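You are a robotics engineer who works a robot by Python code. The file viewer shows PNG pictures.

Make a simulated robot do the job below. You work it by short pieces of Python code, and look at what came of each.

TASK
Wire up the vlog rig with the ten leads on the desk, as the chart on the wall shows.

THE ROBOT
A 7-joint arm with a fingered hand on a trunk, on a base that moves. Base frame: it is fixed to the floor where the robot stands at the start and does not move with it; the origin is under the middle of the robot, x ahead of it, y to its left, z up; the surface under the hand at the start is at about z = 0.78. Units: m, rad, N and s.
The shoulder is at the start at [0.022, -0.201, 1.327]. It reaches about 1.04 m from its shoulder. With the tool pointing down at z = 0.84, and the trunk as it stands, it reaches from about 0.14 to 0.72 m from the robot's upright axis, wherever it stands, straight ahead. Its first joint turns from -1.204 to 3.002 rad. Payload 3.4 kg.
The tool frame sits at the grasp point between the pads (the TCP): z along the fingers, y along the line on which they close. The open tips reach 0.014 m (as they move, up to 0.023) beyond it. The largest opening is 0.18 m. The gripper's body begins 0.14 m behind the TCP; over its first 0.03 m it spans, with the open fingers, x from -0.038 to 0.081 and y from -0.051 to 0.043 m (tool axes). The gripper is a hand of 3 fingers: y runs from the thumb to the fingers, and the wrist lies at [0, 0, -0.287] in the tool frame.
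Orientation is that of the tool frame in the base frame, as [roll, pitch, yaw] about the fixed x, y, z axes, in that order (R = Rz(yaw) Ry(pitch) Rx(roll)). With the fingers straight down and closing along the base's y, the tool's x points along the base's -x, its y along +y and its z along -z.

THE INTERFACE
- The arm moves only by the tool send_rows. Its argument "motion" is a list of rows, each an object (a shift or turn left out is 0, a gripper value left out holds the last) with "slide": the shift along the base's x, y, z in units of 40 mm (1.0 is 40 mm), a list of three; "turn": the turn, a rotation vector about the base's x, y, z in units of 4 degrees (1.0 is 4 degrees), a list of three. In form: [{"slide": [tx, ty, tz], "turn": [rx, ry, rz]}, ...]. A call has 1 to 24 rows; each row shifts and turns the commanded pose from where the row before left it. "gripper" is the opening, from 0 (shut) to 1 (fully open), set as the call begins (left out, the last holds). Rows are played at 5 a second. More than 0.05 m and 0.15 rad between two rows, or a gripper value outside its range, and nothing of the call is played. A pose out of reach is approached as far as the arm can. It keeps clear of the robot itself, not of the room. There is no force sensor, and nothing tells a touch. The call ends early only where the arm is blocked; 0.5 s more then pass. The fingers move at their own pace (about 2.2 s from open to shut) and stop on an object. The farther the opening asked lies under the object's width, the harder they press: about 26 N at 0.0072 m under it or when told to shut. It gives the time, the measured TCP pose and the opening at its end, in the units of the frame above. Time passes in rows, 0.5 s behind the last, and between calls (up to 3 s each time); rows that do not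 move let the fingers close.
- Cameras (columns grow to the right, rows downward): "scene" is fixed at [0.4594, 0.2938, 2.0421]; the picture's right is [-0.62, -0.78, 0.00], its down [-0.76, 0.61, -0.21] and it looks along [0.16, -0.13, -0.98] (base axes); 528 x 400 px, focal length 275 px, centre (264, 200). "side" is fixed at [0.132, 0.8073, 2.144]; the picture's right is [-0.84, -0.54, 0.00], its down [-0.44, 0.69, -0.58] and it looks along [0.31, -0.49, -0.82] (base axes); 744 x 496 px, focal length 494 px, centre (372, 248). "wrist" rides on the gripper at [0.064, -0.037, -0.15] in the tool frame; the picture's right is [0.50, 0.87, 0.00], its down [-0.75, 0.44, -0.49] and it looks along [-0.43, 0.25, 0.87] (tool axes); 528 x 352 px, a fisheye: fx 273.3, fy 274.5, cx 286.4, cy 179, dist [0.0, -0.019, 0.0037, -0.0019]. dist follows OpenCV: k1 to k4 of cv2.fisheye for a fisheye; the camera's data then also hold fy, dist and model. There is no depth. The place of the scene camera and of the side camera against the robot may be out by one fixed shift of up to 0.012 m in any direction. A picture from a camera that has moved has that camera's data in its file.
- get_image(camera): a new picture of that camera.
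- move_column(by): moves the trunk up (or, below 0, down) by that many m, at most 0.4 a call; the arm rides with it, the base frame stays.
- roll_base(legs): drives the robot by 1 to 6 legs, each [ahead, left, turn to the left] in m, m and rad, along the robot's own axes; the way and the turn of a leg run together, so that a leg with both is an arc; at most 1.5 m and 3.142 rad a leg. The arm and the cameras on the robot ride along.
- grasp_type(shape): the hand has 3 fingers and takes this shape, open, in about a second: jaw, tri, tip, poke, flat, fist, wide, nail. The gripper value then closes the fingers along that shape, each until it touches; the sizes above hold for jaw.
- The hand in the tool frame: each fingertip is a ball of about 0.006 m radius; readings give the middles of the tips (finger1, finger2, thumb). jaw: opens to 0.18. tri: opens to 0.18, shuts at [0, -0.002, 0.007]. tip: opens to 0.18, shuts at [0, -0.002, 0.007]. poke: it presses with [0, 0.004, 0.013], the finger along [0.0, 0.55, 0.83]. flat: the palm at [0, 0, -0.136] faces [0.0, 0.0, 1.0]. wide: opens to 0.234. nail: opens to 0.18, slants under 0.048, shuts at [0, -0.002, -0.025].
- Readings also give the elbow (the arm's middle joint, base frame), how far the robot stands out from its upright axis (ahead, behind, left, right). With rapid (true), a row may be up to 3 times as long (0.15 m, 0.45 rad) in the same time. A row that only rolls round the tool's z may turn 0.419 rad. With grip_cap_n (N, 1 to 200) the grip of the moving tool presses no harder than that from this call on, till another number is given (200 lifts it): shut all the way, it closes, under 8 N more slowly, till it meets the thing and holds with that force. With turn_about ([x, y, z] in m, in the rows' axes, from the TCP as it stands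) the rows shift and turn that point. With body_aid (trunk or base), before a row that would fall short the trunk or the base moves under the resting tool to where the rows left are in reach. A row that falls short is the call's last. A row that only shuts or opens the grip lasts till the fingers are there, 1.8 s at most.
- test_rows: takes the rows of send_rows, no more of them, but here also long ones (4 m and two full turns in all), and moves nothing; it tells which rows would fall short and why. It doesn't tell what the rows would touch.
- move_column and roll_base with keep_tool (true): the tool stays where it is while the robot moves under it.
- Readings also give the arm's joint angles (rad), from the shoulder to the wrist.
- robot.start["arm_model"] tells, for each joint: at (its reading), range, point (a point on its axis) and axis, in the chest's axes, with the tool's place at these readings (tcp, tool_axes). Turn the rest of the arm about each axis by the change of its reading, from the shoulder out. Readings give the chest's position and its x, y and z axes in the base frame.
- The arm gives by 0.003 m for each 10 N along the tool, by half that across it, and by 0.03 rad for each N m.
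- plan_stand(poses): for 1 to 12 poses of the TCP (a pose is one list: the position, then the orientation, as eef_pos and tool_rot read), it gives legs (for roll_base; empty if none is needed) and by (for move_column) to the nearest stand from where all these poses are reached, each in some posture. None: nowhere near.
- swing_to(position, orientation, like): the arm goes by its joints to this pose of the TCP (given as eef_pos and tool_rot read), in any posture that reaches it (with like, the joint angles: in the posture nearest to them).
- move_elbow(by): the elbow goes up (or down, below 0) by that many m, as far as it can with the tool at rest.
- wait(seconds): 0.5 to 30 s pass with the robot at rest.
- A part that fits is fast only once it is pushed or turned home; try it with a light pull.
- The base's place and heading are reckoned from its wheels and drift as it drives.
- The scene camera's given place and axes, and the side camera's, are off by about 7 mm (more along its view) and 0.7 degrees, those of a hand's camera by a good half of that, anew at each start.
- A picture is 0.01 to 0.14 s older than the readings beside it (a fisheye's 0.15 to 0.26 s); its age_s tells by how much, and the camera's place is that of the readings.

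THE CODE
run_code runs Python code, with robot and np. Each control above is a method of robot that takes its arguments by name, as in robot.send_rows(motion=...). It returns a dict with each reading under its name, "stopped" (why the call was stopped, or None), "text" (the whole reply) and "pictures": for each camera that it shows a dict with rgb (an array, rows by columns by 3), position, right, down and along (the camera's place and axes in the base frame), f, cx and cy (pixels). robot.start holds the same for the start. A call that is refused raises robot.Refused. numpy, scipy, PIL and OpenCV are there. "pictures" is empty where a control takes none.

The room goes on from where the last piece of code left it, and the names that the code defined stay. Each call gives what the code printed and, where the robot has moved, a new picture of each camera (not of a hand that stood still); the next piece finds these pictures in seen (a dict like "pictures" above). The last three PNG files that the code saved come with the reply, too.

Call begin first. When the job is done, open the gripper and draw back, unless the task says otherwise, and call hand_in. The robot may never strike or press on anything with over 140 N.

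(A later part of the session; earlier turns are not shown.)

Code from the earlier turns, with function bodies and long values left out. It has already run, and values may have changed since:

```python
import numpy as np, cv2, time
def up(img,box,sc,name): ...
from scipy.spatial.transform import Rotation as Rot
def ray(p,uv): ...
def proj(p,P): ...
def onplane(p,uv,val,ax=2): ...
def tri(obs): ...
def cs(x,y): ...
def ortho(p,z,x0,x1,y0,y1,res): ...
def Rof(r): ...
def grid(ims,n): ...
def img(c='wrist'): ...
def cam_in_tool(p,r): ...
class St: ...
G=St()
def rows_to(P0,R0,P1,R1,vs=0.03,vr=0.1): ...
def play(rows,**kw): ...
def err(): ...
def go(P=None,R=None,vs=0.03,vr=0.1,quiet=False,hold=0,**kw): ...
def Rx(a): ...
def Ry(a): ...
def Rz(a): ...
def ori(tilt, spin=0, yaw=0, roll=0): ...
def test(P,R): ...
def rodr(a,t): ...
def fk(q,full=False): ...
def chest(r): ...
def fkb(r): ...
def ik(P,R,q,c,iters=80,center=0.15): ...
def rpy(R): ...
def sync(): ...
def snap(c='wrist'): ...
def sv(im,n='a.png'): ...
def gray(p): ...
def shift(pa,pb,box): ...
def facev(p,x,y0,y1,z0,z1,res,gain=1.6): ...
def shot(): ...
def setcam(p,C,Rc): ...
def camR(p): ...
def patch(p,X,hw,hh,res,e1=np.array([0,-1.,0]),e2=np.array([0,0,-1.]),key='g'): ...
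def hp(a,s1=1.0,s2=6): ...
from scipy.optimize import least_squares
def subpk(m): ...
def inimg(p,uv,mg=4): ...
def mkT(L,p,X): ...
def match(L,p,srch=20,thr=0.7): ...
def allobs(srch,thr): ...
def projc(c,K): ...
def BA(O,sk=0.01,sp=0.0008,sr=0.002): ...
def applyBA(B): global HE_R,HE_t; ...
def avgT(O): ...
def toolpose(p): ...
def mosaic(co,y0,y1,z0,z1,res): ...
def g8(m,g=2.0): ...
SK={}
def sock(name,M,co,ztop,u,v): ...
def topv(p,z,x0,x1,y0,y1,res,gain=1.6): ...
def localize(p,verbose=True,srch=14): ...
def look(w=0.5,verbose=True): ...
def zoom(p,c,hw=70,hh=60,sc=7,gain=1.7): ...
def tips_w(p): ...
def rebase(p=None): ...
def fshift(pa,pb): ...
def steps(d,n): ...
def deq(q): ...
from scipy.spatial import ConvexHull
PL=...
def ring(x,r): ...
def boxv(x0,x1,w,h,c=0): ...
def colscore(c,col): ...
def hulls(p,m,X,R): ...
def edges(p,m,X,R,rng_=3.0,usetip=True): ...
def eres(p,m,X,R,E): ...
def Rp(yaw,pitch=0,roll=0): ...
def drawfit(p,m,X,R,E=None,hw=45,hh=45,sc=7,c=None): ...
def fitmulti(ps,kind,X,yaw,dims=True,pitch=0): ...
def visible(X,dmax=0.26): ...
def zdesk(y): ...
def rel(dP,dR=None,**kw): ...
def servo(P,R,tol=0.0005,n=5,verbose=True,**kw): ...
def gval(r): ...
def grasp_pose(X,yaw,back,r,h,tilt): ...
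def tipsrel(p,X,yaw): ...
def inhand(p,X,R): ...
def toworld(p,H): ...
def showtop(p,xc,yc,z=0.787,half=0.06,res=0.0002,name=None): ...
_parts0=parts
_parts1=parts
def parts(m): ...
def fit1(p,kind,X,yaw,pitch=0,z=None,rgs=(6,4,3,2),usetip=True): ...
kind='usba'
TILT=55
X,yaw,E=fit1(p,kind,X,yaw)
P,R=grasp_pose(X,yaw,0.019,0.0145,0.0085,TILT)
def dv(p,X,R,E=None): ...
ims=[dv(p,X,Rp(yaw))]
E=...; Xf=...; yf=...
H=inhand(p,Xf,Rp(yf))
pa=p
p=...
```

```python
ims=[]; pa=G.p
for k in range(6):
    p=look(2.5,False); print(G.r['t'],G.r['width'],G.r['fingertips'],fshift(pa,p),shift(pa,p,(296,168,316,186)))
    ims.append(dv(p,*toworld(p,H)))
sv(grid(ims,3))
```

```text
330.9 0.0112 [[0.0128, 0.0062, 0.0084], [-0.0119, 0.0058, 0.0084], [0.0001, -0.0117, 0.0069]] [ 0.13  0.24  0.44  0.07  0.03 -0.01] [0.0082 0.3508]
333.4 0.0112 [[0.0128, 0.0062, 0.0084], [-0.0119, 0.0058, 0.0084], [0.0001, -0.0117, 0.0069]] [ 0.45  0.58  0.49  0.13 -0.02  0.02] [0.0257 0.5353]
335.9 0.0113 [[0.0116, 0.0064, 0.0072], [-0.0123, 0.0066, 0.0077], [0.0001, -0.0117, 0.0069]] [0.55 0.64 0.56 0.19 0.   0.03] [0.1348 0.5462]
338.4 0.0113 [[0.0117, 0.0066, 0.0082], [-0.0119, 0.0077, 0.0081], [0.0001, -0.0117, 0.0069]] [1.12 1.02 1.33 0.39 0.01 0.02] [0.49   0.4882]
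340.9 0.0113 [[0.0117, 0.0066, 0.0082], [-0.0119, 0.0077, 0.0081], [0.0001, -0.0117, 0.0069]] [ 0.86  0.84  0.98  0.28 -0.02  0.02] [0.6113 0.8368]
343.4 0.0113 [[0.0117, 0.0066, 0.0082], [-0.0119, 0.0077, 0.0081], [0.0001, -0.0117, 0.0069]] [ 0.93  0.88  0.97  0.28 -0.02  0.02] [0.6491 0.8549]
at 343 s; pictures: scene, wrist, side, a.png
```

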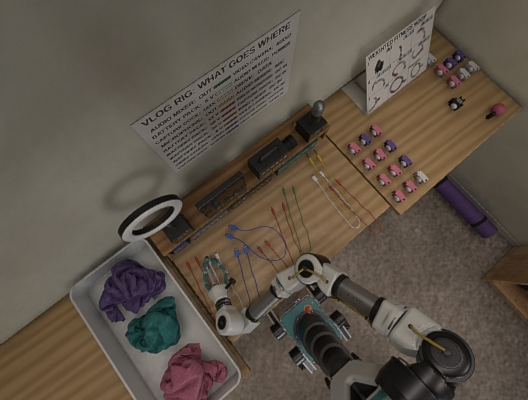

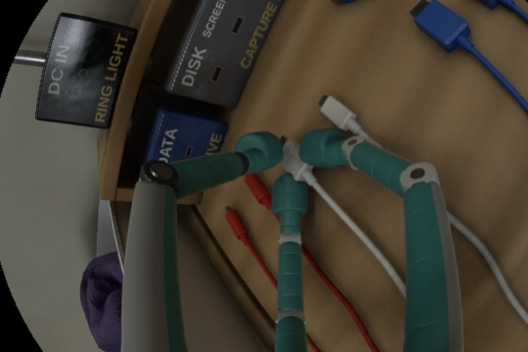

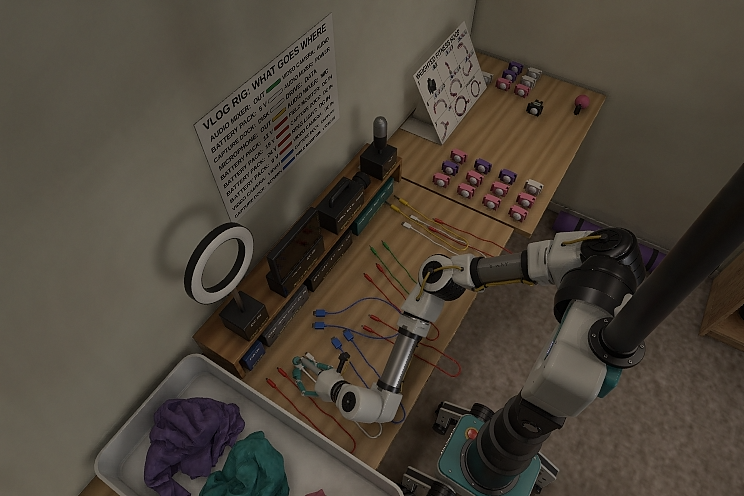

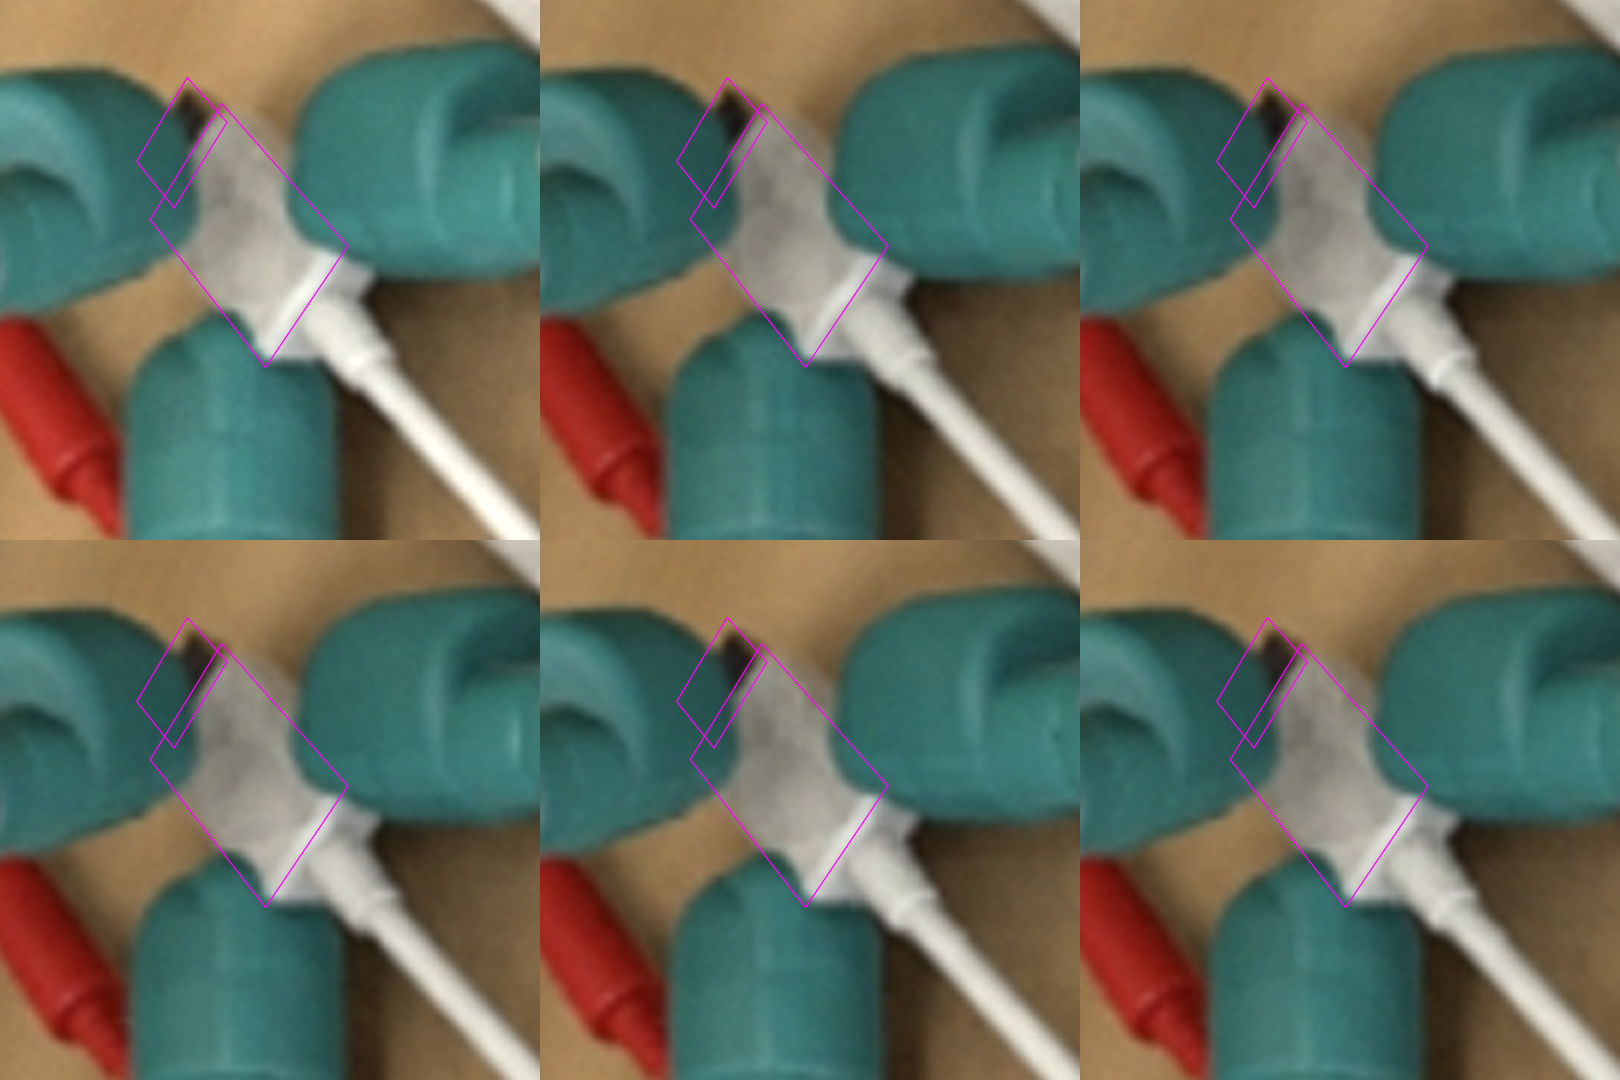

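```python
RM={'dc':dict(rnd=1,Lb=25.4,wb=11.0,Lt=9.5,wt=5.5,r0=3.6,r1=2.4,Lr=11.0),
 'aux':dict(rnd=1,Lb=25.0,wb=9.2,Lt=14.0,wt=3.5,r0=3.3,r1=2.2,Lr=11.0),
 'jack':dict(rnd=1,Lb=31.0,wb=13.0,Lt=28.0,wt=6.3,r0=3.8,r1=2.6,Lr=11.0),
 'usba':dict(rnd=0,Lb=26.0,wb=16.0,hb=8.0,ch=0.8,Lt=9.5,wt=12.0,ht=4.5,r0=3.3,r1=2.5,Lr=11.0),
 'usbc':dict(rnd=0,Lb=23.5,wb=12.0,hb=7.0,ch=0.8,Lt=7.0,wt=8.4,ht=2.6,r0=3.0,r1=2.4,Lr=11.0),
 'hdmi':dict(rnd=0,Lb=27.0,wb=20.0,hb=11.0,ch=0.9,Lt=9.5,wt=14.0,ht=4.5,r0=3.6,r1=2.6,Lr=11.0)}
NA=16; _b=np.linspace(0,2*np.pi,NA,endpoint=False)
def lathe(prof):
    V=np.vstack([np.c_[np.full(NA,x),r*1.006*np.cos(_b),r*1.006*np.sin(_b)] for x,r in prof]); n=len(prof)
    F=[[i*NA+k,i*NA+(k+1)%NA,(i+1)*NA+(k+1)%NA,(i+1)*NA+k] for i in range(n-1) for k in range(NA)]
    return V,F+[list(range(NA)),list(range((n-1)*NA,n*NA))]
def hullfaces(V):
    h=ConvexHull(V); D={}
    for s_,e in zip(h.simplices,h.equations): D.setdefault(tuple(np.round(e[:3],3)+0.0),set()).update(s_)
    F=[]
    for n,ids in D.items():
        ids=list(ids); c=V[ids].mean(0); a=V[ids[0]]-c; b=np.cross(n,a)
        F.append([ids[i] for i in np.argsort(np.arctan2((V[ids]-c)@b,(V[ids]-c)@a))])
    return F
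_FB=hullfaces(boxv(-10,0,8,6,1)); _FT=hullfaces(boxv(0,5,4,3))
def mesh(m):
    if m['rnd']:
        r=m['wt']/2; rb=m['wb']/2
        t=lathe([(0,r)]+[(m['Lt']-r+r*np.sin(a),r*np.cos(a)) for a in(0,0.6,1.2)]); b=lathe([(-m['Lb'],rb-0.5),(-m['Lb']+0.5,rb),(0,rb)])
    else:
        t=(boxv(0,m['Lt'],m['wt'],m['ht']),_FT); b=(boxv(-m['Lb'],0,m['wb'],m['hb'],m['ch']),_FB)
    c=lathe([(-m['Lb']-m['Lr'],m['r1']),(-m['Lb'],m['r0'])])
    Vs=[];Fs=[];Ns=[];Cs=[];Ps=[];o=0
    for k,(V,F) in enumerate((t,b,c)):
        cen=V.mean(0)
        for f in F:
            q=V[f]; n=np.cross(q[1]-q[0],q[2]-q[0]); n/=np.linalg.norm(n)+1e-12; c_=q.mean(0)
            if n@(c_-cen)<0: n=-n
            Fs.append(np.array(f)+o); Ns.append(n); Cs.append(c_); Ps.append(k)
        Vs.append(V); o+=len(V)
    return dict(V=np.vstack(Vs)*1e-3,F=Fs,N=np.array(Ns),C=np.array(Cs)*1e-3,part=np.array(Ps),m=m)
SS=5; PSF=[0.75]
def labels(p,ms,X,R,win):
    x0,y0,w,h=win; uv=proj(p,X+ms['V']@R.T); cp=R.T@(p['position']-X)
    q=np.round(((uv-[x0,y0]+0.5)*SS-0.5)*16).astype(np.int32)
    vis=((cp-ms['C'])*ms['N']).sum(1)>0; L=np.zeros((h*SS,w*SS),np.uint8)
    order=(0,1,2) if cp[0]<-ms['m']['Lb']*1e-3 else ((2,1,0) if cp[0]>0 else (0,2,1))
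    for k in order:
        for i in np.nonzero(vis&(ms['part']==k))[0]: cv2.fillConvexPoly(L,q[ms['F'][i]],int(i+1),8,4)
    return L
def down(a,win): return cv2.GaussianBlur(cv2.resize(a,(win[2],win[3]),interpolation=cv2.INTER_AREA),(0,0),PSF[0])
def nconv(a,w,s):
    d=cv2.GaussianBlur(w,(0,0),s); n=cv2.GaussianBlur(a*(w[...,None] if a.ndim==3 else w),(0,0),s); return n,d
def tealmask(p):
    if 'teal' not in p: p['teal']=cv2.morphologyEx(colscore(cv2.GaussianBlur(p['rgb'].astype(np.float32),(0,0),0.7),'teal').astype(np.uint8),cv2.MORPH_OPEN,np.ones((3,3),np.uint8))
    return p['teal']
def disk(r): return cv2.getStructuringElement(cv2.MORPH_ELLIPSE,(2*r+1,2*r+1))
def window(p,ms,X,R,mg=9):
    uv=proj(p,X+ms['V']@R.T); a=np.maximum(np.floor(uv.min(0))-mg,0).astype(int); b=np.minimum(np.ceil(uv.max(0))+mg,[527,351]).astype(int)
    return (a[0],a[1],b[0]-a[0],b[1]-a[1])
def appear(p,ms,X,R,win,band=2):
    x0,y0,w,h=win; I=p['rgb'][y0:y0+h,x0:x0+w].astype(np.float32)
    L=labels(p,ms,X,R,win); ids=np.unique(L)[1:]
    cov=np.stack([down((L==i).astype(np.float32),win) for i in ids],-1); al=cov.sum(-1)
    fm=p.get('fmask'); fm=tealmask(p) if fm is None else fm
    bad=cv2.dilate(fm,disk(2))[y0:y0+h,x0:x0+w].copy()
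    m=ms['m']; e=proj(p,X+np.array([[-(m['Lb']+m['Lr']+1.5),0,0],[-(m['Lb']+m['Lr']+25),0,0]])*1e-3@R.T)-[x0,y0]
    cv2.line(bad,tuple(np.round(e[0]).astype(int)),tuple(np.round(e[1]).astype(int)),1,12)
    sil=(al>0.5).astype(np.uint8); out=((cv2.dilate(sil,disk(band))==0)&(bad==0)).astype(np.float32)
    n1,d1=nconv(I,out,1.3); n2,d2=nconv(I,out,5); bg=(n1+1e-2*n2+1e-8*100)/(d1+1e-2*d2+1e-8)[...,None]
    Wt=((cv2.dilate(sil,disk(band+1))>0)&(bad==0)).astype(np.float32)
    Y=I-(1-al)[...,None]*bg; sh=np.ones((h,w),np.float32); pt=ms['part'][ids-1]; N=ms['N'][ids-1]
    K=np.exp((N@N.T-1)/0.3)*(pt[:,None]==pt[None])+0.1*np.eye(len(ids))
    wb=Wt*(cov[...,pt==1].sum(-1)>0.9); cb=(I*wb[...,None]).sum((0,1))/(wb.sum()+1e-6)+1
    Sb=np.outer(cb,cb)*0.3**2+np.full((3,3),8.**2)+np.eye(3)*2.**2; St=np.full((3,3),35.**2)+np.eye(3)*12.**2
    mu=np.where((pt==0)[:,None],np.array([50,45,38.]),cb).ravel()
    Cp=np.kron(K*np.outer(pt>0,pt>0),Sb)+np.kron(K*np.outer(pt==0,pt==0),St); Ci=np.linalg.inv(Cp); rw=Wt.copy()
    for it in range(3):
        A=(cov*sh[...,None]).reshape(-1,len(ids)); ww=rw.ravel()/5.**2/3
        col=np.linalg.solve(np.kron(A.T@(A*ww[:,None]),np.eye(3))+Ci,((A*ww[:,None]).T@Y.reshape(-1,3)).ravel()+Ci@mu).reshape(-1,3)
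        fg=(cov@col).astype(np.float32); wi=(rw*(al>0.95)).astype(np.float32)
        a_,_=nconv((Y*fg).sum(-1),wi,3.5); b_,_=nconv((fg*fg).sum(-1),wi,3.5); reg=0.02*float(cb@cb); sh=((a_+reg)/(b_+reg)).astype(np.float32)
        res=Y-fg*sh[...,None]; rw=(Wt/(1+(res**2).sum(-1)/18.**2)).astype(np.float32)
    lut=np.zeros((256,4),np.float32); nv=len(ms['N'])
    Kall=np.exp((ms['N']@N.T-1)/0.02)*(ms['part'][:,None]==pt[None])+1e-30; lut[1:nv+1,:3]=Kall@col/Kall.sum(1,keepdims=True); lut[ids,:3]=col; lut[1:,3]=1
    return dict(I=I,bg=bg.astype(np.float32),sh=sh,lut=lut,W=rw,W0=Wt,win=win,res=res)
def synth(p,ms,X,R,A):
    c=down(A['lut'][labels(p,ms,X,R,A['win'])],A['win'])
    return c[...,:3]*A['sh'][...,None]+(1-c[...,3:])*A['bg']
def rfit(ps,un,x,step,prior,iters=5,band=2):
    x=np.array(x,float); n=len(x)
    for it in range(iters):
        Hs=np.zeros((n,n)); g=np.zeros(n); cost=0; As=[]; npx=0
        cur=un(x); var=[(un(x+np.eye(n)[k]*step[k]),un(x-np.eye(n)[k]*step[k])) for k in range(n)]
        for p in ps:
            A=appear(p,*cur,window(p,*cur),band); As.append(A); mk=A['W0']>0; w=np.sqrt(A['W'][mk])[:,None]/12.
            r=((A['I']-synth(p,*cur,A))[mk]*w).ravel()
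            J=np.stack([((synth(p,*a,A)-synth(p,*b,A))[mk]*w).ravel()/(2*step[k]) for k,(a,b) in enumerate(var)],1)
            Hs+=J.T@J; g+=J.T@r; cost+=r@r; npx+=mk.sum()
        r0=prior(x); Jp=np.stack([(prior(x+np.eye(n)[k]*1e-3)-r0)/1e-3 for k in range(n)],1)
        Hs+=Jp.T@Jp; dx=np.linalg.solve(Hs,g-Jp.T@r0); x=x+dx*(1.4 if it<iters-1 else 1)
    return x,np.sqrt(np.diag(np.linalg.inv(Hs))),cost/max(npx,1),As
def rshow(p,ms,X,R,sc=5):
    A=appear(p,ms,X,R,window(p,ms,X,R)); S=synth(p,ms,X,R,A); S=np.where(A['W0'][...,None]>0,S,A['I']*0.5)
    return cv2.resize(np.clip(np.hstack([A['I'],S])*1.6,0,255).astype(np.uint8),None,fx=sc,fy=sc,interpolation=cv2.INTER_CUBIC)
def calib(kind,X,yaw,nv=4,iters=6):
    m=RM[kind]; keys=[k for k in m if k!='rnd']; ps=visible(np.array(X),0.28)
    ps=sorted(ps,key=lambda p:-len(edges(p,PL[kind],np.array(X),Rp(yaw),2)))[:nv]
    x0=np.r_[np.array(X)*1e3,yaw,0,[m[k] for k in keys]]
    def un(x):
        mm=dict(m); mm.update(dict(zip(keys,x[5:]))); return mesh(mm),x[:3]*1e-3,Rp(x[3],x[4])
    x,sd,c,As=rfit(ps,un,x0,np.r_[.25,.25,.25,1,1,[0.2]*len(keys)],lambda x:(x-x0)/np.r_[2,2,2,3,1,[0.7]*len(keys)],iters)
    print(kind,len(ps),np.round(x[:5],2),'h',round(x[2]-zdesk(X[1])*1e3,2),{k:round(v,2) for k,v in zip(keys,x[5:].tolist())},round(float(c),2))
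    return x,un(x),ps
t0=time.time(); ims=[]; CB={}
for kind,X,yaw in [('usba',[0.61104,0.46107,0.7858],-9.5),('dc',[0.59451,0.06073,0.78669],-17.1),('hdmi',[0.6373,0.3336,0.7873],31.8)]:
    CB[kind]=x,cur,ps=calib(kind,X,yaw); ims+=[rshow(p,*cur) for p in ps[:2]]
print(time.time()-t0); sv(grid(ims,2))
```

```text
usba 3 [611.18 460.99 785.7   -9.48  -0.58] h 3.86 {'Lb': 25.82, 'wb': 16.58, 'hb': 8.6, 'ch': 0.98, 'Lt': 9.05, 'wt': 12.25, 'ht': 3.29, 'r0': 3.77, 'r1': 2.61, 'Lr': 10.65} 0.19
dc 4 [594.61  60.8  786.33 -17.2    0.07] h 5.05 {'Lb': 25.9, 'wb': 11.6, 'Lt': 9.29, 'wt': 5.65, 'r0': 3.99, 'r1': 2.6, 'Lr': 10.95} 0.13
hdmi 4 [637.98 333.8  786.83  31.99  -0.1 ] h 5.16 {'Lb': 27.64, 'wb': 20.6, 'hb': 12.62, 'ch': 1.5, 'Lt': 8.76, 'wt': 14.17, 'ht': 3.16, 'r0': 3.92, 'r1': 2.58, 'Lr': 10.97} 0.22
4.0635058879852295
at 343 s; pictures: a.png
```

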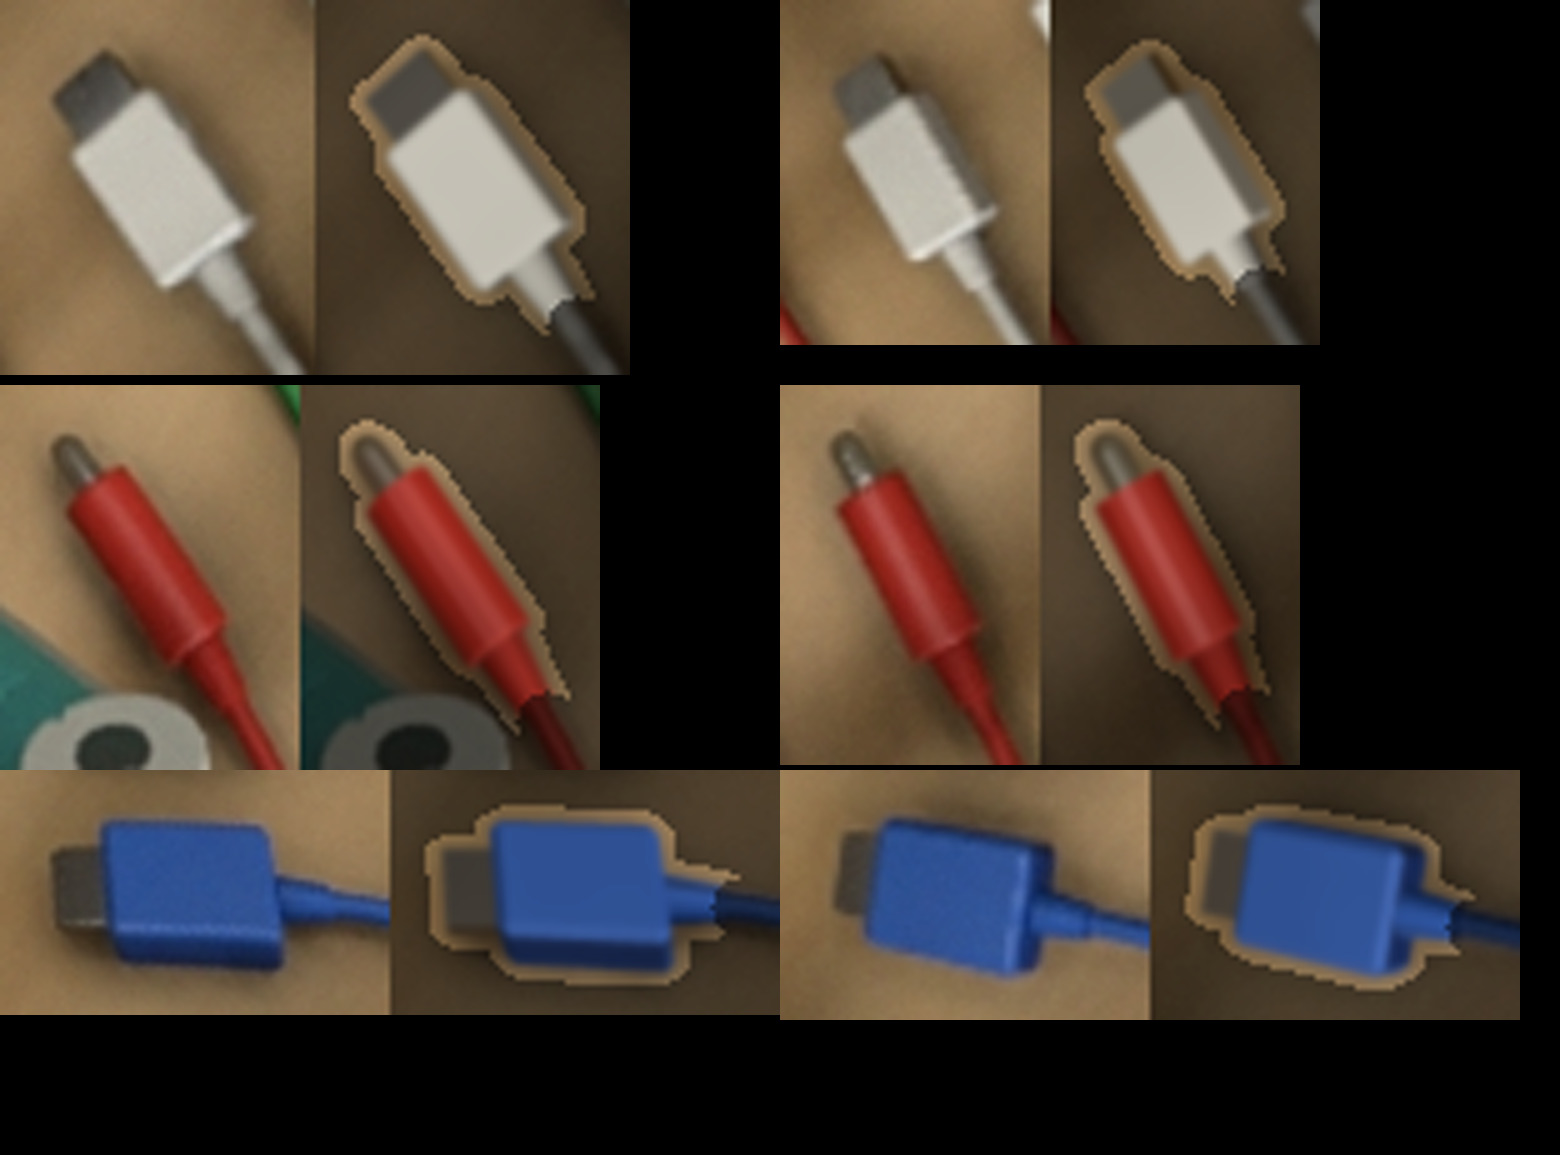

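```python
PSF[0]=0.55
for kind_,X_,yaw_ in [('usba',[0.61104,0.46107,0.7858],-9.5),('usba',[0.6065,-0.1464,0.785],-1.7),('usbc',[0.6035,0.4197,0.7852],-9.6),('dc',[0.59451,0.06073,0.78669],-17.1),('hdmi',[0.6373,0.3336,0.7873],31.8),('aux',[0.6408,-0.0003,0.7859],-24.3),('jack',[0.6844,-0.1914,0.7874],-9.8)]:
    CB[kind_]=calib(kind_,X_,yaw_,5,7)
```

```text
usba 3 [611.33 460.97 785.73  -9.73  -0.42] h 3.88 {'Lb': 25.93, 'wb': 16.78, 'hb': 8.46, 'ch': 0.99, 'Lt': 8.81, 'wt': 12.09, 'ht': 3.81, 'r0': 3.79, 'r1': 2.53, 'Lr': 11.22} 0.2
usba 5 [ 606.89 -146.36  785.03   -1.49   -0.45] h 4.04 {'Lb': 26.02, 'wb': 16.54, 'hb': 7.88, 'ch': 1.0, 'Lt': 8.83, 'wt': 12.25, 'ht': 3.28, 'r0': 3.46, 'r1': 2.69, 'Lr': 10.67} 0.22
usbc 5 [603.83 419.76 784.93  -9.42  -0.97] h 3.14 {'Lb': 23.45, 'wb': 12.71, 'hb': 7.53, 'ch': 1.03, 'Lt': 6.49, 'wt': 8.55, 'ht': 2.24, 'r0': 3.7, 'r1': 2.87, 'Lr': 10.53} 0.2
dc 5 [594.63  60.78 786.36 -17.14   0.21] h 5.07 {'Lb': 25.95, 'wb': 11.77, 'Lt': 9.41, 'wt': 5.85, 'r0': 4.02, 'r1': 2.66, 'Lr': 11.22} 0.16
hdmi 5 [638.02 333.82 786.81  32.03  -0.08] h 5.14 {'Lb': 27.73, 'wb': 20.7, 'hb': 12.72, 'ch': 1.56, 'Lt': 8.7, 'wt': 14.15, 'ht': 3.22, 'r0': 3.96, 'r1': 2.62, 'Lr': 11.03} 0.25
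aux 5 [641.23  -0.37 785.54 -24.39  -0.02] h 4.34 {'Lb': 25.79, 'wb': 10.51, 'Lt': 13.61, 'wt': 3.39, 'r0': 4.16, 'r1': 2.62, 'Lr': 10.99} 0.26
jack 4 [ 684.78 -191.43  787.35   -9.83    0.56] h 6.42 {'Lb': 31.73, 'wb': 13.73, 'Lt': 28.18, 'wt': 6.93, 'r0': 3.82, 'r1': 3.03, 'Lr': 10.86} 0.16
at 343 s; pictures: none, as the robot has not moved
```

```python
RM['usba'].update(Lb=26,wb=16.5,hb=8.1,ch=1.0,Lt=8.9,wt=12.15,ht=3.8,r0=3.6,r1=2.6,Lr=11)
RM['usbc'].update(Lb=23.4,wb=12.6,hb=7.2,ch=1.0,Lt=6.5,wt=8.5,ht=2.3,r0=3.5,r1=2.7,Lr=10.8)
RM['hdmi'].update(Lb=27.6,wb=20.6,hb=11.8,ch=1.5,Lt=8.75,wt=14.1,ht=3.5,r0=3.9,r1=2.6,Lr=11)
RM['dc'].update(Lb=25.9,wb=11.55,Lt=9.4,wt=5.7,r0=3.9,r1=2.6,Lr=11.1)
RM['aux'].update(Lb=25.6,wb=10.0,Lt=13.7,wt=3.5,r0=3.9,r1=2.55,Lr=11)
RM['jack'].update(Lb=31.6,wb=13.55,Lt=28.2,wt=6.6,r0=3.8,r1=3.0,Lr=11)
for k,v in dict(usba=4.0,usbc=3.3,hdmi=5.5,dc=5.3,aux=4.6,jack=6.45).items(): PL[k]['hc']=v
MS={k:mesh(m) for k,m in RM.items()}
def ypr(R):
    a=Rot.from_matrix(R).as_euler('ZYX',degrees=True); return np.array([a[0],-a[1],a[2]])
def fithand(p,iters=5,verbose=True,sdz=0.7,sdy=0.5):
    ms=MS[G.kind]; X0,R0_=toworld(p,G.H); piv=np.array([-0.015,0,0]); C0=X0+R0_@piv; rnd=ms['m']['rnd']
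    def un(x):
        R=R0_@Rp(x[3],x[4],0 if rnd else x[5]); return ms,C0+R0_@x[:3]*1e-3-R@piv,R
    mid=tips_w(p)[:2].mean(0)
    def prior(x):
        _,X,R=un(x); q=R.T@(mid-X)*1e3
        return np.r_[q[1]/sdy,(q[2]-G.tz)/sdz,x[:3]/4,x[3:]/8]
    n=5 if rnd else 6
    x,sd,c,As=rfit([p],un,np.zeros(n),np.array([.25,.25,.25,1,1,1.5])[:n],prior,iters)
    _,X,R=un(x)
    if rnd: a=ypr(R); R=Rp(a[0],a[1],0)
    G.H=inhand(p,X,R); G.cost=c
    if verbose: print('hand: d',np.round(x,2),'sd',np.round(sd,2),'ypr',np.round(ypr(R),1),'mid',np.round(R.T@(mid-X)*1e3,1),'cost',round(float(c),2),'tip',np.round((X+R[:,0]*ms['m']['Lt']*1e-3)*1e3,2))
    return X,R
def outline(o,fw,p,kind,X,R,col=(255,0,255)):
    ms=MS[kind]; V=ms['V']; m=ms['m']
    for k in (0,1,2):
        ids=np.unique(np.concatenate([ms['F'][i] for i in np.nonzero(ms['part']==k)[0]])); uv=proj(p,X+V[ids]@R.T)
        cv2.polylines(o,[np.round(fw(uv[ConvexHull(uv).vertices])*4).astype(np.int32)],True,col,1,cv2.LINE_AA,2)
NRM=np.array([1,0.0089,0.]); NRM/=np.linalg.norm(NRM); RS=Rp(np.degrees(0.0089),0,np.degrees(0.0014))
def show(p,X=None,R=None,sk=None,hw=45,sc=6,c=(290,160),gain=1.8):
    o,fw,_=zoom(p,c,hw,hw,sc,gain)
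    if X is not None: outline(o,fw,p,G.kind,X,R,(255,0,255) if G.kind[:3]=='usb' else (255,255,255))
    if sk is not None:
        m=RM[G.kind]
        q=ring(0,m['wt']/2+0.3) if m['rnd'] else np.array([[0,a*(m['wt']/2+.3),b*(PLH[G.kind]/2+.3)] for a,b in((1,1),(1,-1),(-1,-1),(-1,1))])
        cv2.polylines(o,[np.round(fw(proj(p,SK[sk]+q*1e-3@RS.T))*4).astype(np.int32)],True,(255,255,0),1,cv2.LINE_AA,2)
    return o
PLH=dict(usba=4.5,usbc=2.6,hdmi=4.5)
G.kind='usba'; G.H=H; G.tz=1.55
p=look(0.5); Xh,Rh=fithand(p,8); ims=[show(p,Xh,Rh),rshow(p,MS['usba'],Xh,Rh,6)]
Xh,Rh=fithand(p,4)
def move_plug(Xt,Rt,p=None,**kw):
    p=p or G.p; Rtool=Rt@G.H[1].T; Ptool=Xt-Rtool@G.H[0]
    return rel(Ptool-p['Pt'],Rtool@p['Rt'].T,**kw)
rel([0,0,0.025],vs=0.008); p=look(0.5); Xh,Rh=fithand(p)
ims+=[show(p,Xh,Rh),rshow(p,MS['usba'],Xh,Rh,6)]
sv(grid(ims,2))
```

```text
loc n 7 med 0.05 vs reading [-0.3  0.3  0.1  1.8  0.   0.6] sd [0.14 0.18 0.19] vs cmd [-0.02 -0.25  0.05] [ 0.04  0.01 -0.01]
hand: d [-0.14  0.29 -0.11  1.65 -3.34  2.1 ] sd [0.18 0.11 0.21 0.14 0.23 0.6 ] ypr [-8.4 -3.4  2.1] mid [-20.5   0.7   0.4] cost 0.3 tip [621.6  459.14 793.18]
hand: d [-0.03  0.01  0.   -0.04  0.03 -0.42] sd [0.21 0.11 0.22 0.14 0.25 0.61] ypr [-8.4 -3.4  1.6] mid [-20.4   0.7   0.4] cost 0.3 tip [621.57 459.13 793.2 ]
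loc n 8 med 0.05 vs reading [ 0.1 -1.3  0.1  2.2  0.4 -0.4] sd [0.14 0.18 0.17] vs cmd [ 1.64  0.9  -0.86] [ 0.04 -0.05 -0.05]
hand: d [ 0.34  0.27 -0.31  0.36  0.22  0.42] sd [0.2  0.09 0.19 0.12 0.2  0.6 ] ypr [-8.1 -3.1  2.1] mid [-20.8   0.5   0.8] cost 0.38 tip [623.62 460.63 817.1 ]
at 346 s; pictures: scene, wrist, side, a.png
```

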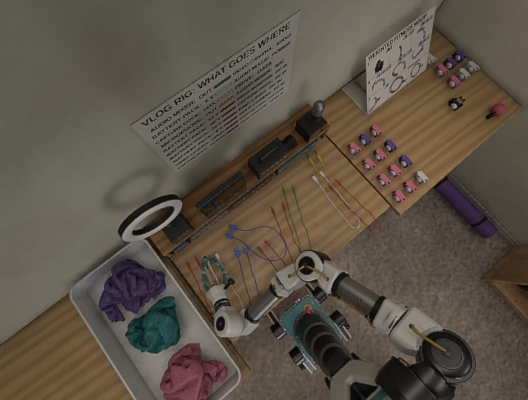

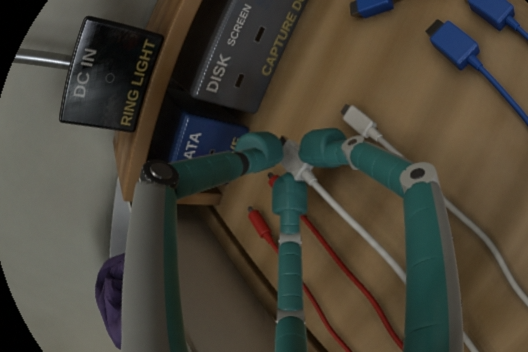

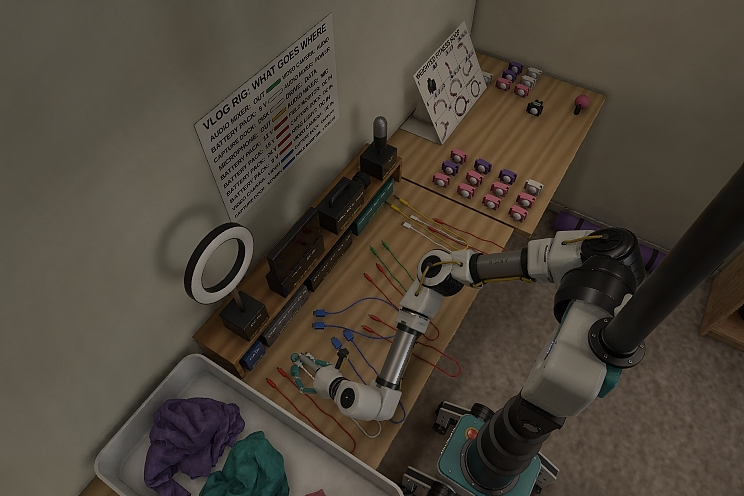

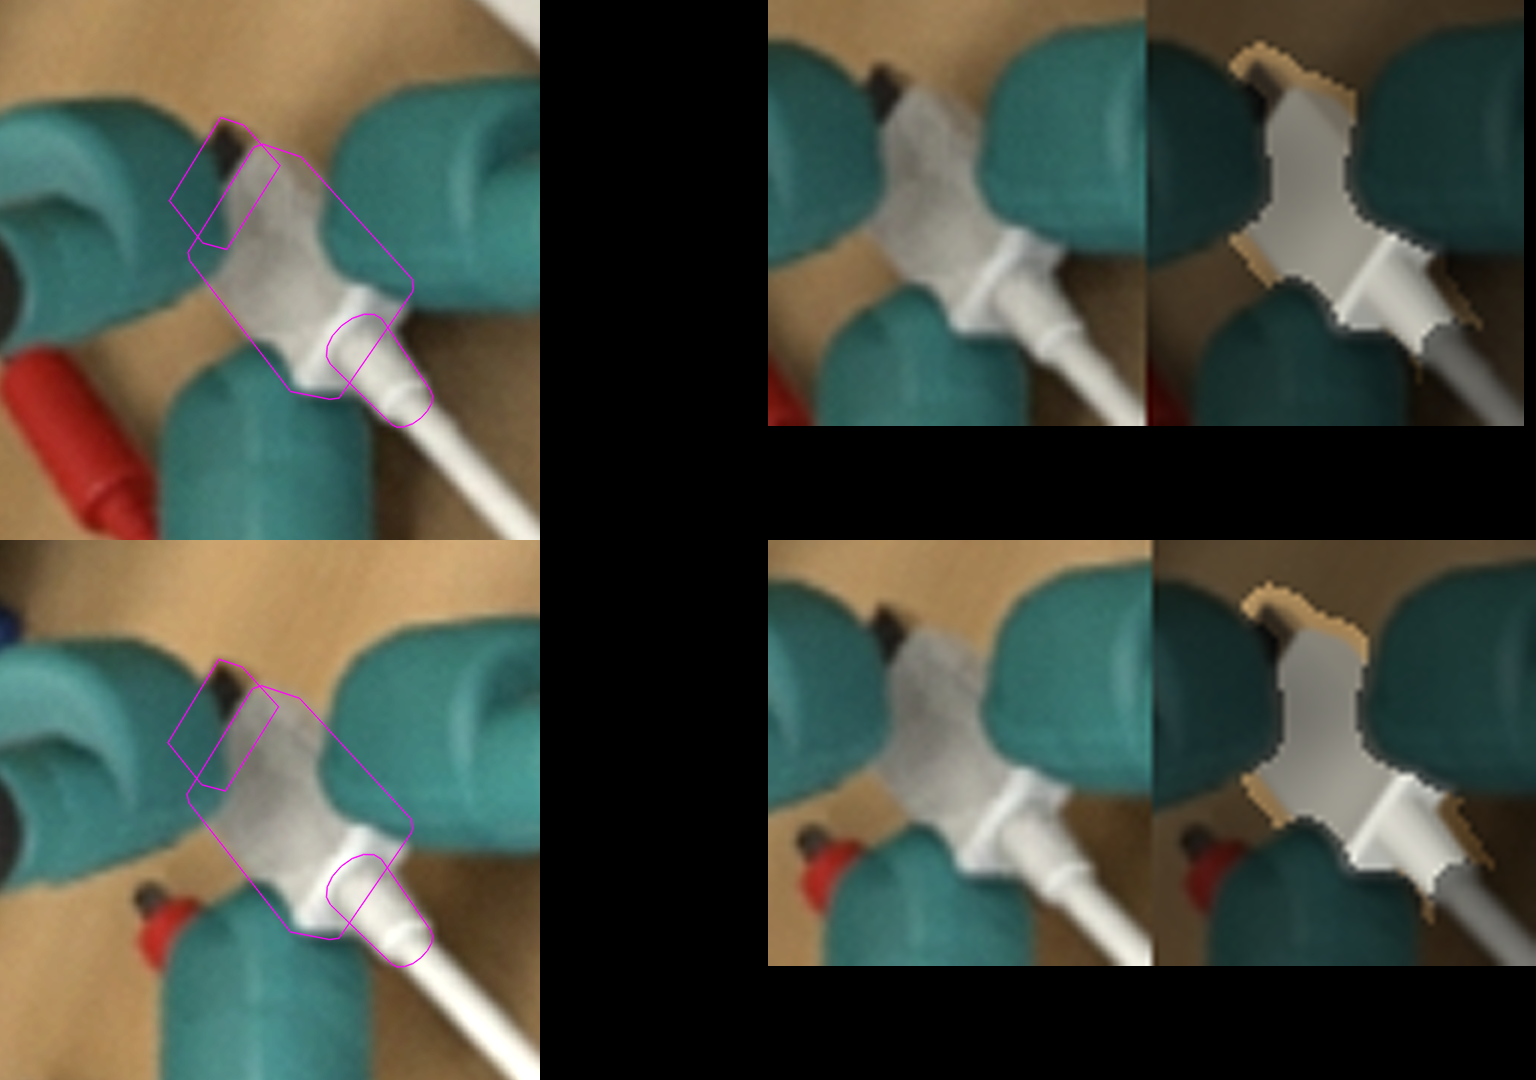

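```python
def target(sk,gap,dy=0,dz=0):
    Lt=RM[G.kind]['Lt']*1e-3
    return SK[sk]+RS@np.array([-gap-Lt,dy,dz]),RS
def tiperr(X,R,sk): return RS.T@(X+R[:,0]*RM[G.kind]['Lt']*1e-3-SK[sk])*1e3
def rep(p,X,R,sk,tag=''):
    print(tag,'tip',np.round(tiperr(X,R,sk),2),'ypr',np.round(ypr(RS.T@R),1),'mid',np.round(R.T@(tips_w(p)[:2].mean(0)-X)*1e3,1),'cost',round(float(G.cost),2),'nlm',p['nlm'],np.round(p['sd'],2),'t',G.r['t'])
sk='dock_disk'
move_plug(*target(sk,0.035),vs=0.01,vr=0.04); p=look(0.5); Xh,Rh=fithand(p,5,False); rep(p,Xh,Rh,sk); ims=[show(p,Xh,Rh,sk)]
move_plug(*target(sk,0.012),vs=0.008); p=look(0.5); Xh,Rh=fithand(p,5,False); rep(p,Xh,Rh,sk); ims+=[show(p,Xh,Rh,sk)]
move_plug(*target(sk,0.003),vs=0.005); p=look(0.5); Xh,Rh=fithand(p,5,False); rep(p,Xh,Rh,sk); ims+=[show(p,Xh,Rh,sk),rshow(p,MS['usba'],Xh,Rh,6)]
sv(grid(ims,2))
```

```text
loc n 8 med 0.08 vs reading [ 0.   0.4  0.2  0.5  0.6 -0.1] sd [0.07 0.08 0.1 ] vs cmd [ 0.11 -0.74 -2.01] [-0.22 -0.1   0.1 ]
 tip [-37.35  -2.15   0.21] ypr [-0.2  0.8  2. ] mid [-20.    0.8  -0.2] cost 0.33 nlm 8 [0.07 0.08 0.1 ] t 347.9
loc n 10 med 0.1 vs reading [-0.6 -0.6  0.7  0.8  0.8 -1.2] sd [0.05 0.05 0.06] vs cmd [ 1.28 -0.4  -1.03] [-0.18  0.24 -0.14]
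 tip [-10.98  -0.25   0.73] ypr [-0.7 -0.5 -1.3] mid [-19.9   1.   -0.3] cost 0.35 nlm 10 [0.05 0.05 0.06] t 349.7
loc n 9 med 0.08 vs reading [ 0.6  0.1  0.4  1.5  0.5 -0.3] sd [0.06 0.05 0.06] vs cmd [ 1.5  -1.4  -1.27] [-0.4   0.05 -0.07]
 tip [-3.28 -1.02  0.29] ypr [ 0.4 -0.2  1.2] mid [-19.4   1.2  -0.9] cost 0.35 nlm 9 [0.06 0.05 0.06] t 351.1
at 351 s; pictures: scene, wrist, side, a.png
```

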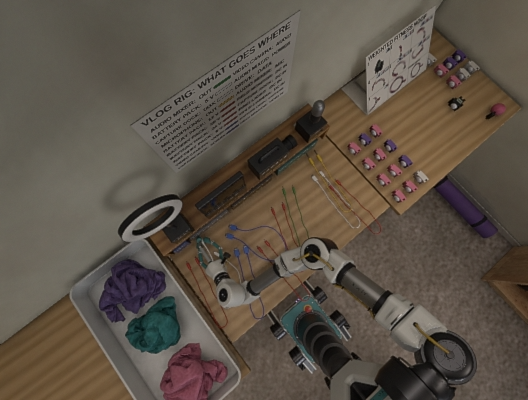

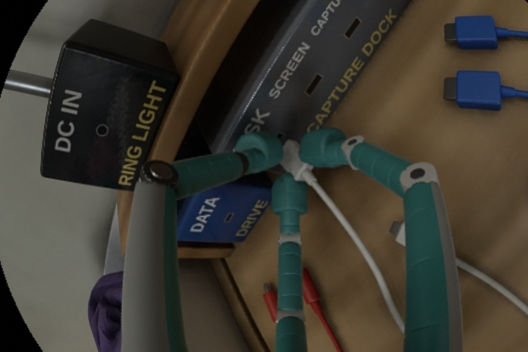

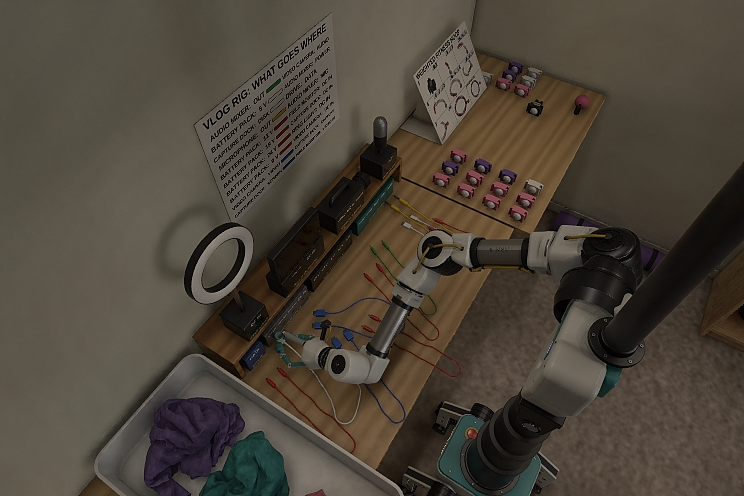

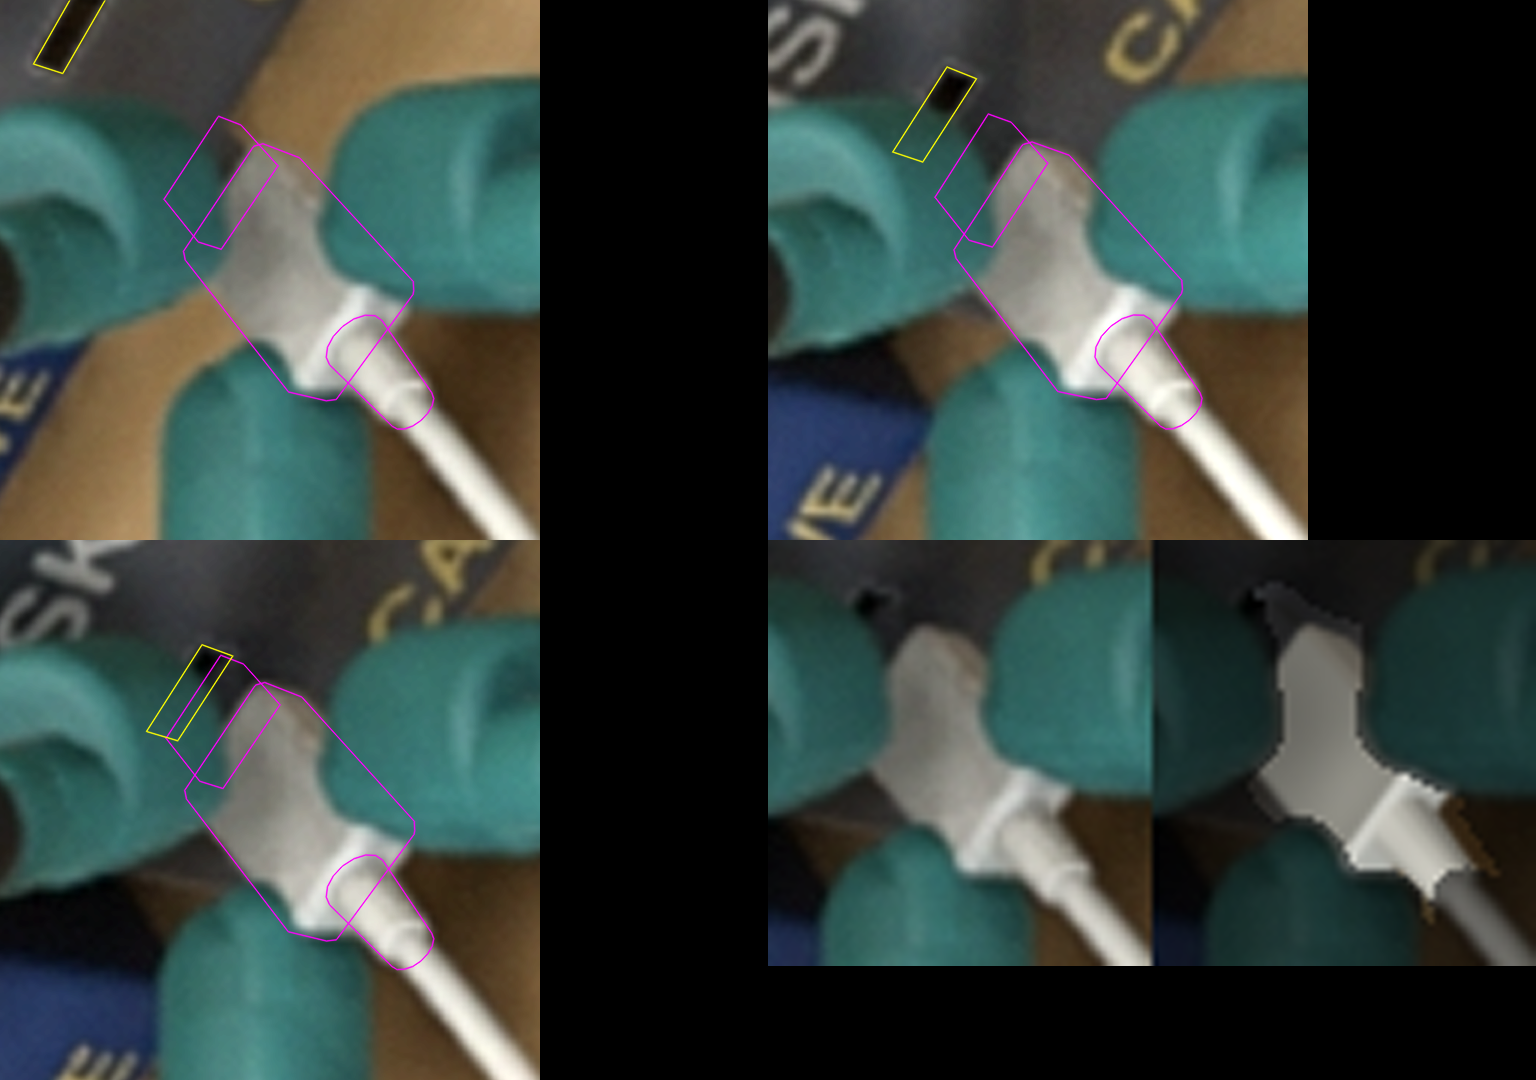

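```python
def dil(m,d):
    m=dict(m)
    for k in ('wb','hb','Lb'):
        if k in m: m[k]+=2*d
    for k in ('r0','r1'): m[k]+=d
    m['Lr']-=0; ms=mesh(m); ms['V']=ms['V']+[d*1e-3,0,0]; ms['C']=ms['C']+[d*1e-3,0,0]
    n=max(max(ms['F'][i]) for i in np.nonzero(ms['part']==0)[0])+1; ms['V'][:n,0]-=d*1e-3
    return ms
_DC={}
def dmesh(kind,d):
    if kind not in _DC: _DC[kind]=(dil(RM[kind],0),dil(RM[kind],0.2))
    a,b=_DC[kind]; o=dict(a); o['V']=a['V']+(b['V']-a['V'])*d/0.2; return o
def addtips(p):
    f=np.array(p['r']['fingertips'])
    for i in range(3):
        if not G.ft[i] or np.abs(G.ft[i][-1]-f[i]).max()>1e-6: G.ft[i].append(f[i])
def midtool(): return (np.mean(G.ft[0][-5:],0)+np.mean(G.ft[1][-5:],0))/2
def fithand(p,iters=5,verbose=False,srot=8,fixdepth=False):
    X0,R0_=toworld(p,G.H); piv=np.array([-0.015,0,0]); C0=X0+R0_@piv; rnd=RM[G.kind]['rnd']
    def un(x):
        R=R0_@Rp(x[3],x[4],0 if rnd else x[6]); return dmesh(G.kind,x[5]),C0+R0_@x[:3]*1e-3-R@piv,R
    addtips(p); mid=p['Pt']+p['Rt']@midtool(); d=R0_.T@(C0-p['position']); d/=np.linalg.norm(d)
    def prior(x):
        _,X,R=un(x); q=R.T@(mid-X)*1e3
        w=np.array([d[1]/0.5**2,d[2]/0.7**2]); e=(w@[q[1],q[2]-G.tz])/(w@d[1:])
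        return np.r_[(x[:3]@d if fixdepth else e)/0.03,x[:3]/4,x[3:5]/srot,x[5]/0.3,x[6:]/srot]
    n=6 if rnd else 7; x0=np.zeros(n); x0[5]=getattr(G,'dl',0)
    x,sd,c,As=rfit([p],un,x0,np.array([.25,.25,.25,1,1,0.2,1.5])[:n],prior,iters)
    _,X,R=un(x)
    if rnd: a=ypr(R); R=Rp(a[0],a[1],0)
    G.H=inhand(p,X,R); G.cost=c; G.dl=x[5]; G.sd=sd
    if verbose: print('hand: d',np.round(x,2),'sd',np.round(sd,2))
    return X,R
def rep(p,X,R,sk,tag=''):
    print(tag,'tip',np.round(tiperr(X,R,sk),2),'ypr',np.round(ypr(RS.T@R),1),'mid',np.round(R.T@(p['Pt']+p['Rt']@midtool()-X)*1e3,1),'dl',round(float(G.dl),2),'cost',round(float(G.cost),2),'nlm',p['nlm'],'t',G.r['t'])
G.ft=[[np.array([0.0128,0.0062,0.0084]),np.array([0.0116,0.0064,0.0072]),np.array([0.0117,0.0066,0.0082])],[np.array([-0.0119,0.0058,0.0084]),np.array([-0.0123,0.0066,0.0077]),np.array([-0.0119,0.0077,0.0081])],[]]; G.dl=0
Xh,Rh=fithand(p,8,True); rep(p,Xh,Rh,sk); print(G.ft)
for k in range(5):
    e=tiperr(Xh,Rh,sk)
    if np.abs(e[1:]).max()<0.3 and abs(e[0]+1.5)<0.8: break
    rel(RS@(np.array([-1.5,0,0])-e)*1e-3*0.8); p=look(0.5,False); Xh,Rh=fithand(p,4); rep(p,Xh,Rh,sk)
sv(grid([show(p,Xh,Rh,sk),rshow(p,MS['usba'],Xh,Rh,6)],2))
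```

```text
hand: d [ 1.81  0.87 -2.07  0.03 -0.04  0.23  0.6 ] sd [0.04 0.03 0.04 0.14 0.3  0.02 0.56]
 tip [-1.49 -0.08 -1.79] ypr [ 0.4 -0.3  1.8] mid [-21.    0.3   1.8] dl 0.23 cost 0.33 nlm 9 t 351.1
[[array([0.0128, 0.0062, 0.0084]), array([0.0116, 0.0064, 0.0072]), array([0.0117, 0.0066, 0.0082])], [array([-0.0119,  0.0058,  0.0084]), array([-0.0123,  0.0066,  0.0077]), array([-0.0119,  0.0077,  0.0081])], [array([ 0.0001, -0.0117,  0.0069])]]
 tip [-0.69  0.52 -1.15] ypr [ 0.7 -0.7  0.9] mid [-21.    0.3   1.8] dl 0.26 cost 0.34 nlm 9 t 352.1
 tip [-1.97  0.09  1.1 ] ypr [ 0.3 -0.2  1.9] mid [-21.1   0.3   1.8] dl 0.21 cost 0.32 nlm 9 t 353.1
 tip [-1.65 -0.05 -1.21] ypr [ 0.4 -0.2  1.5] mid [-21.1   0.3   1.8] dl 0.24 cost 0.32 nlm 9 t 354.2
 tip [-1.65 -0.11  0.02] ypr [ 0.6 -0.5  0.9] mid [-21.1   0.3   1.8] dl 0.26 cost 0.27 nlm 9 t 355.1
at 355 s; pictures: scene, wrist, side, a.png
```

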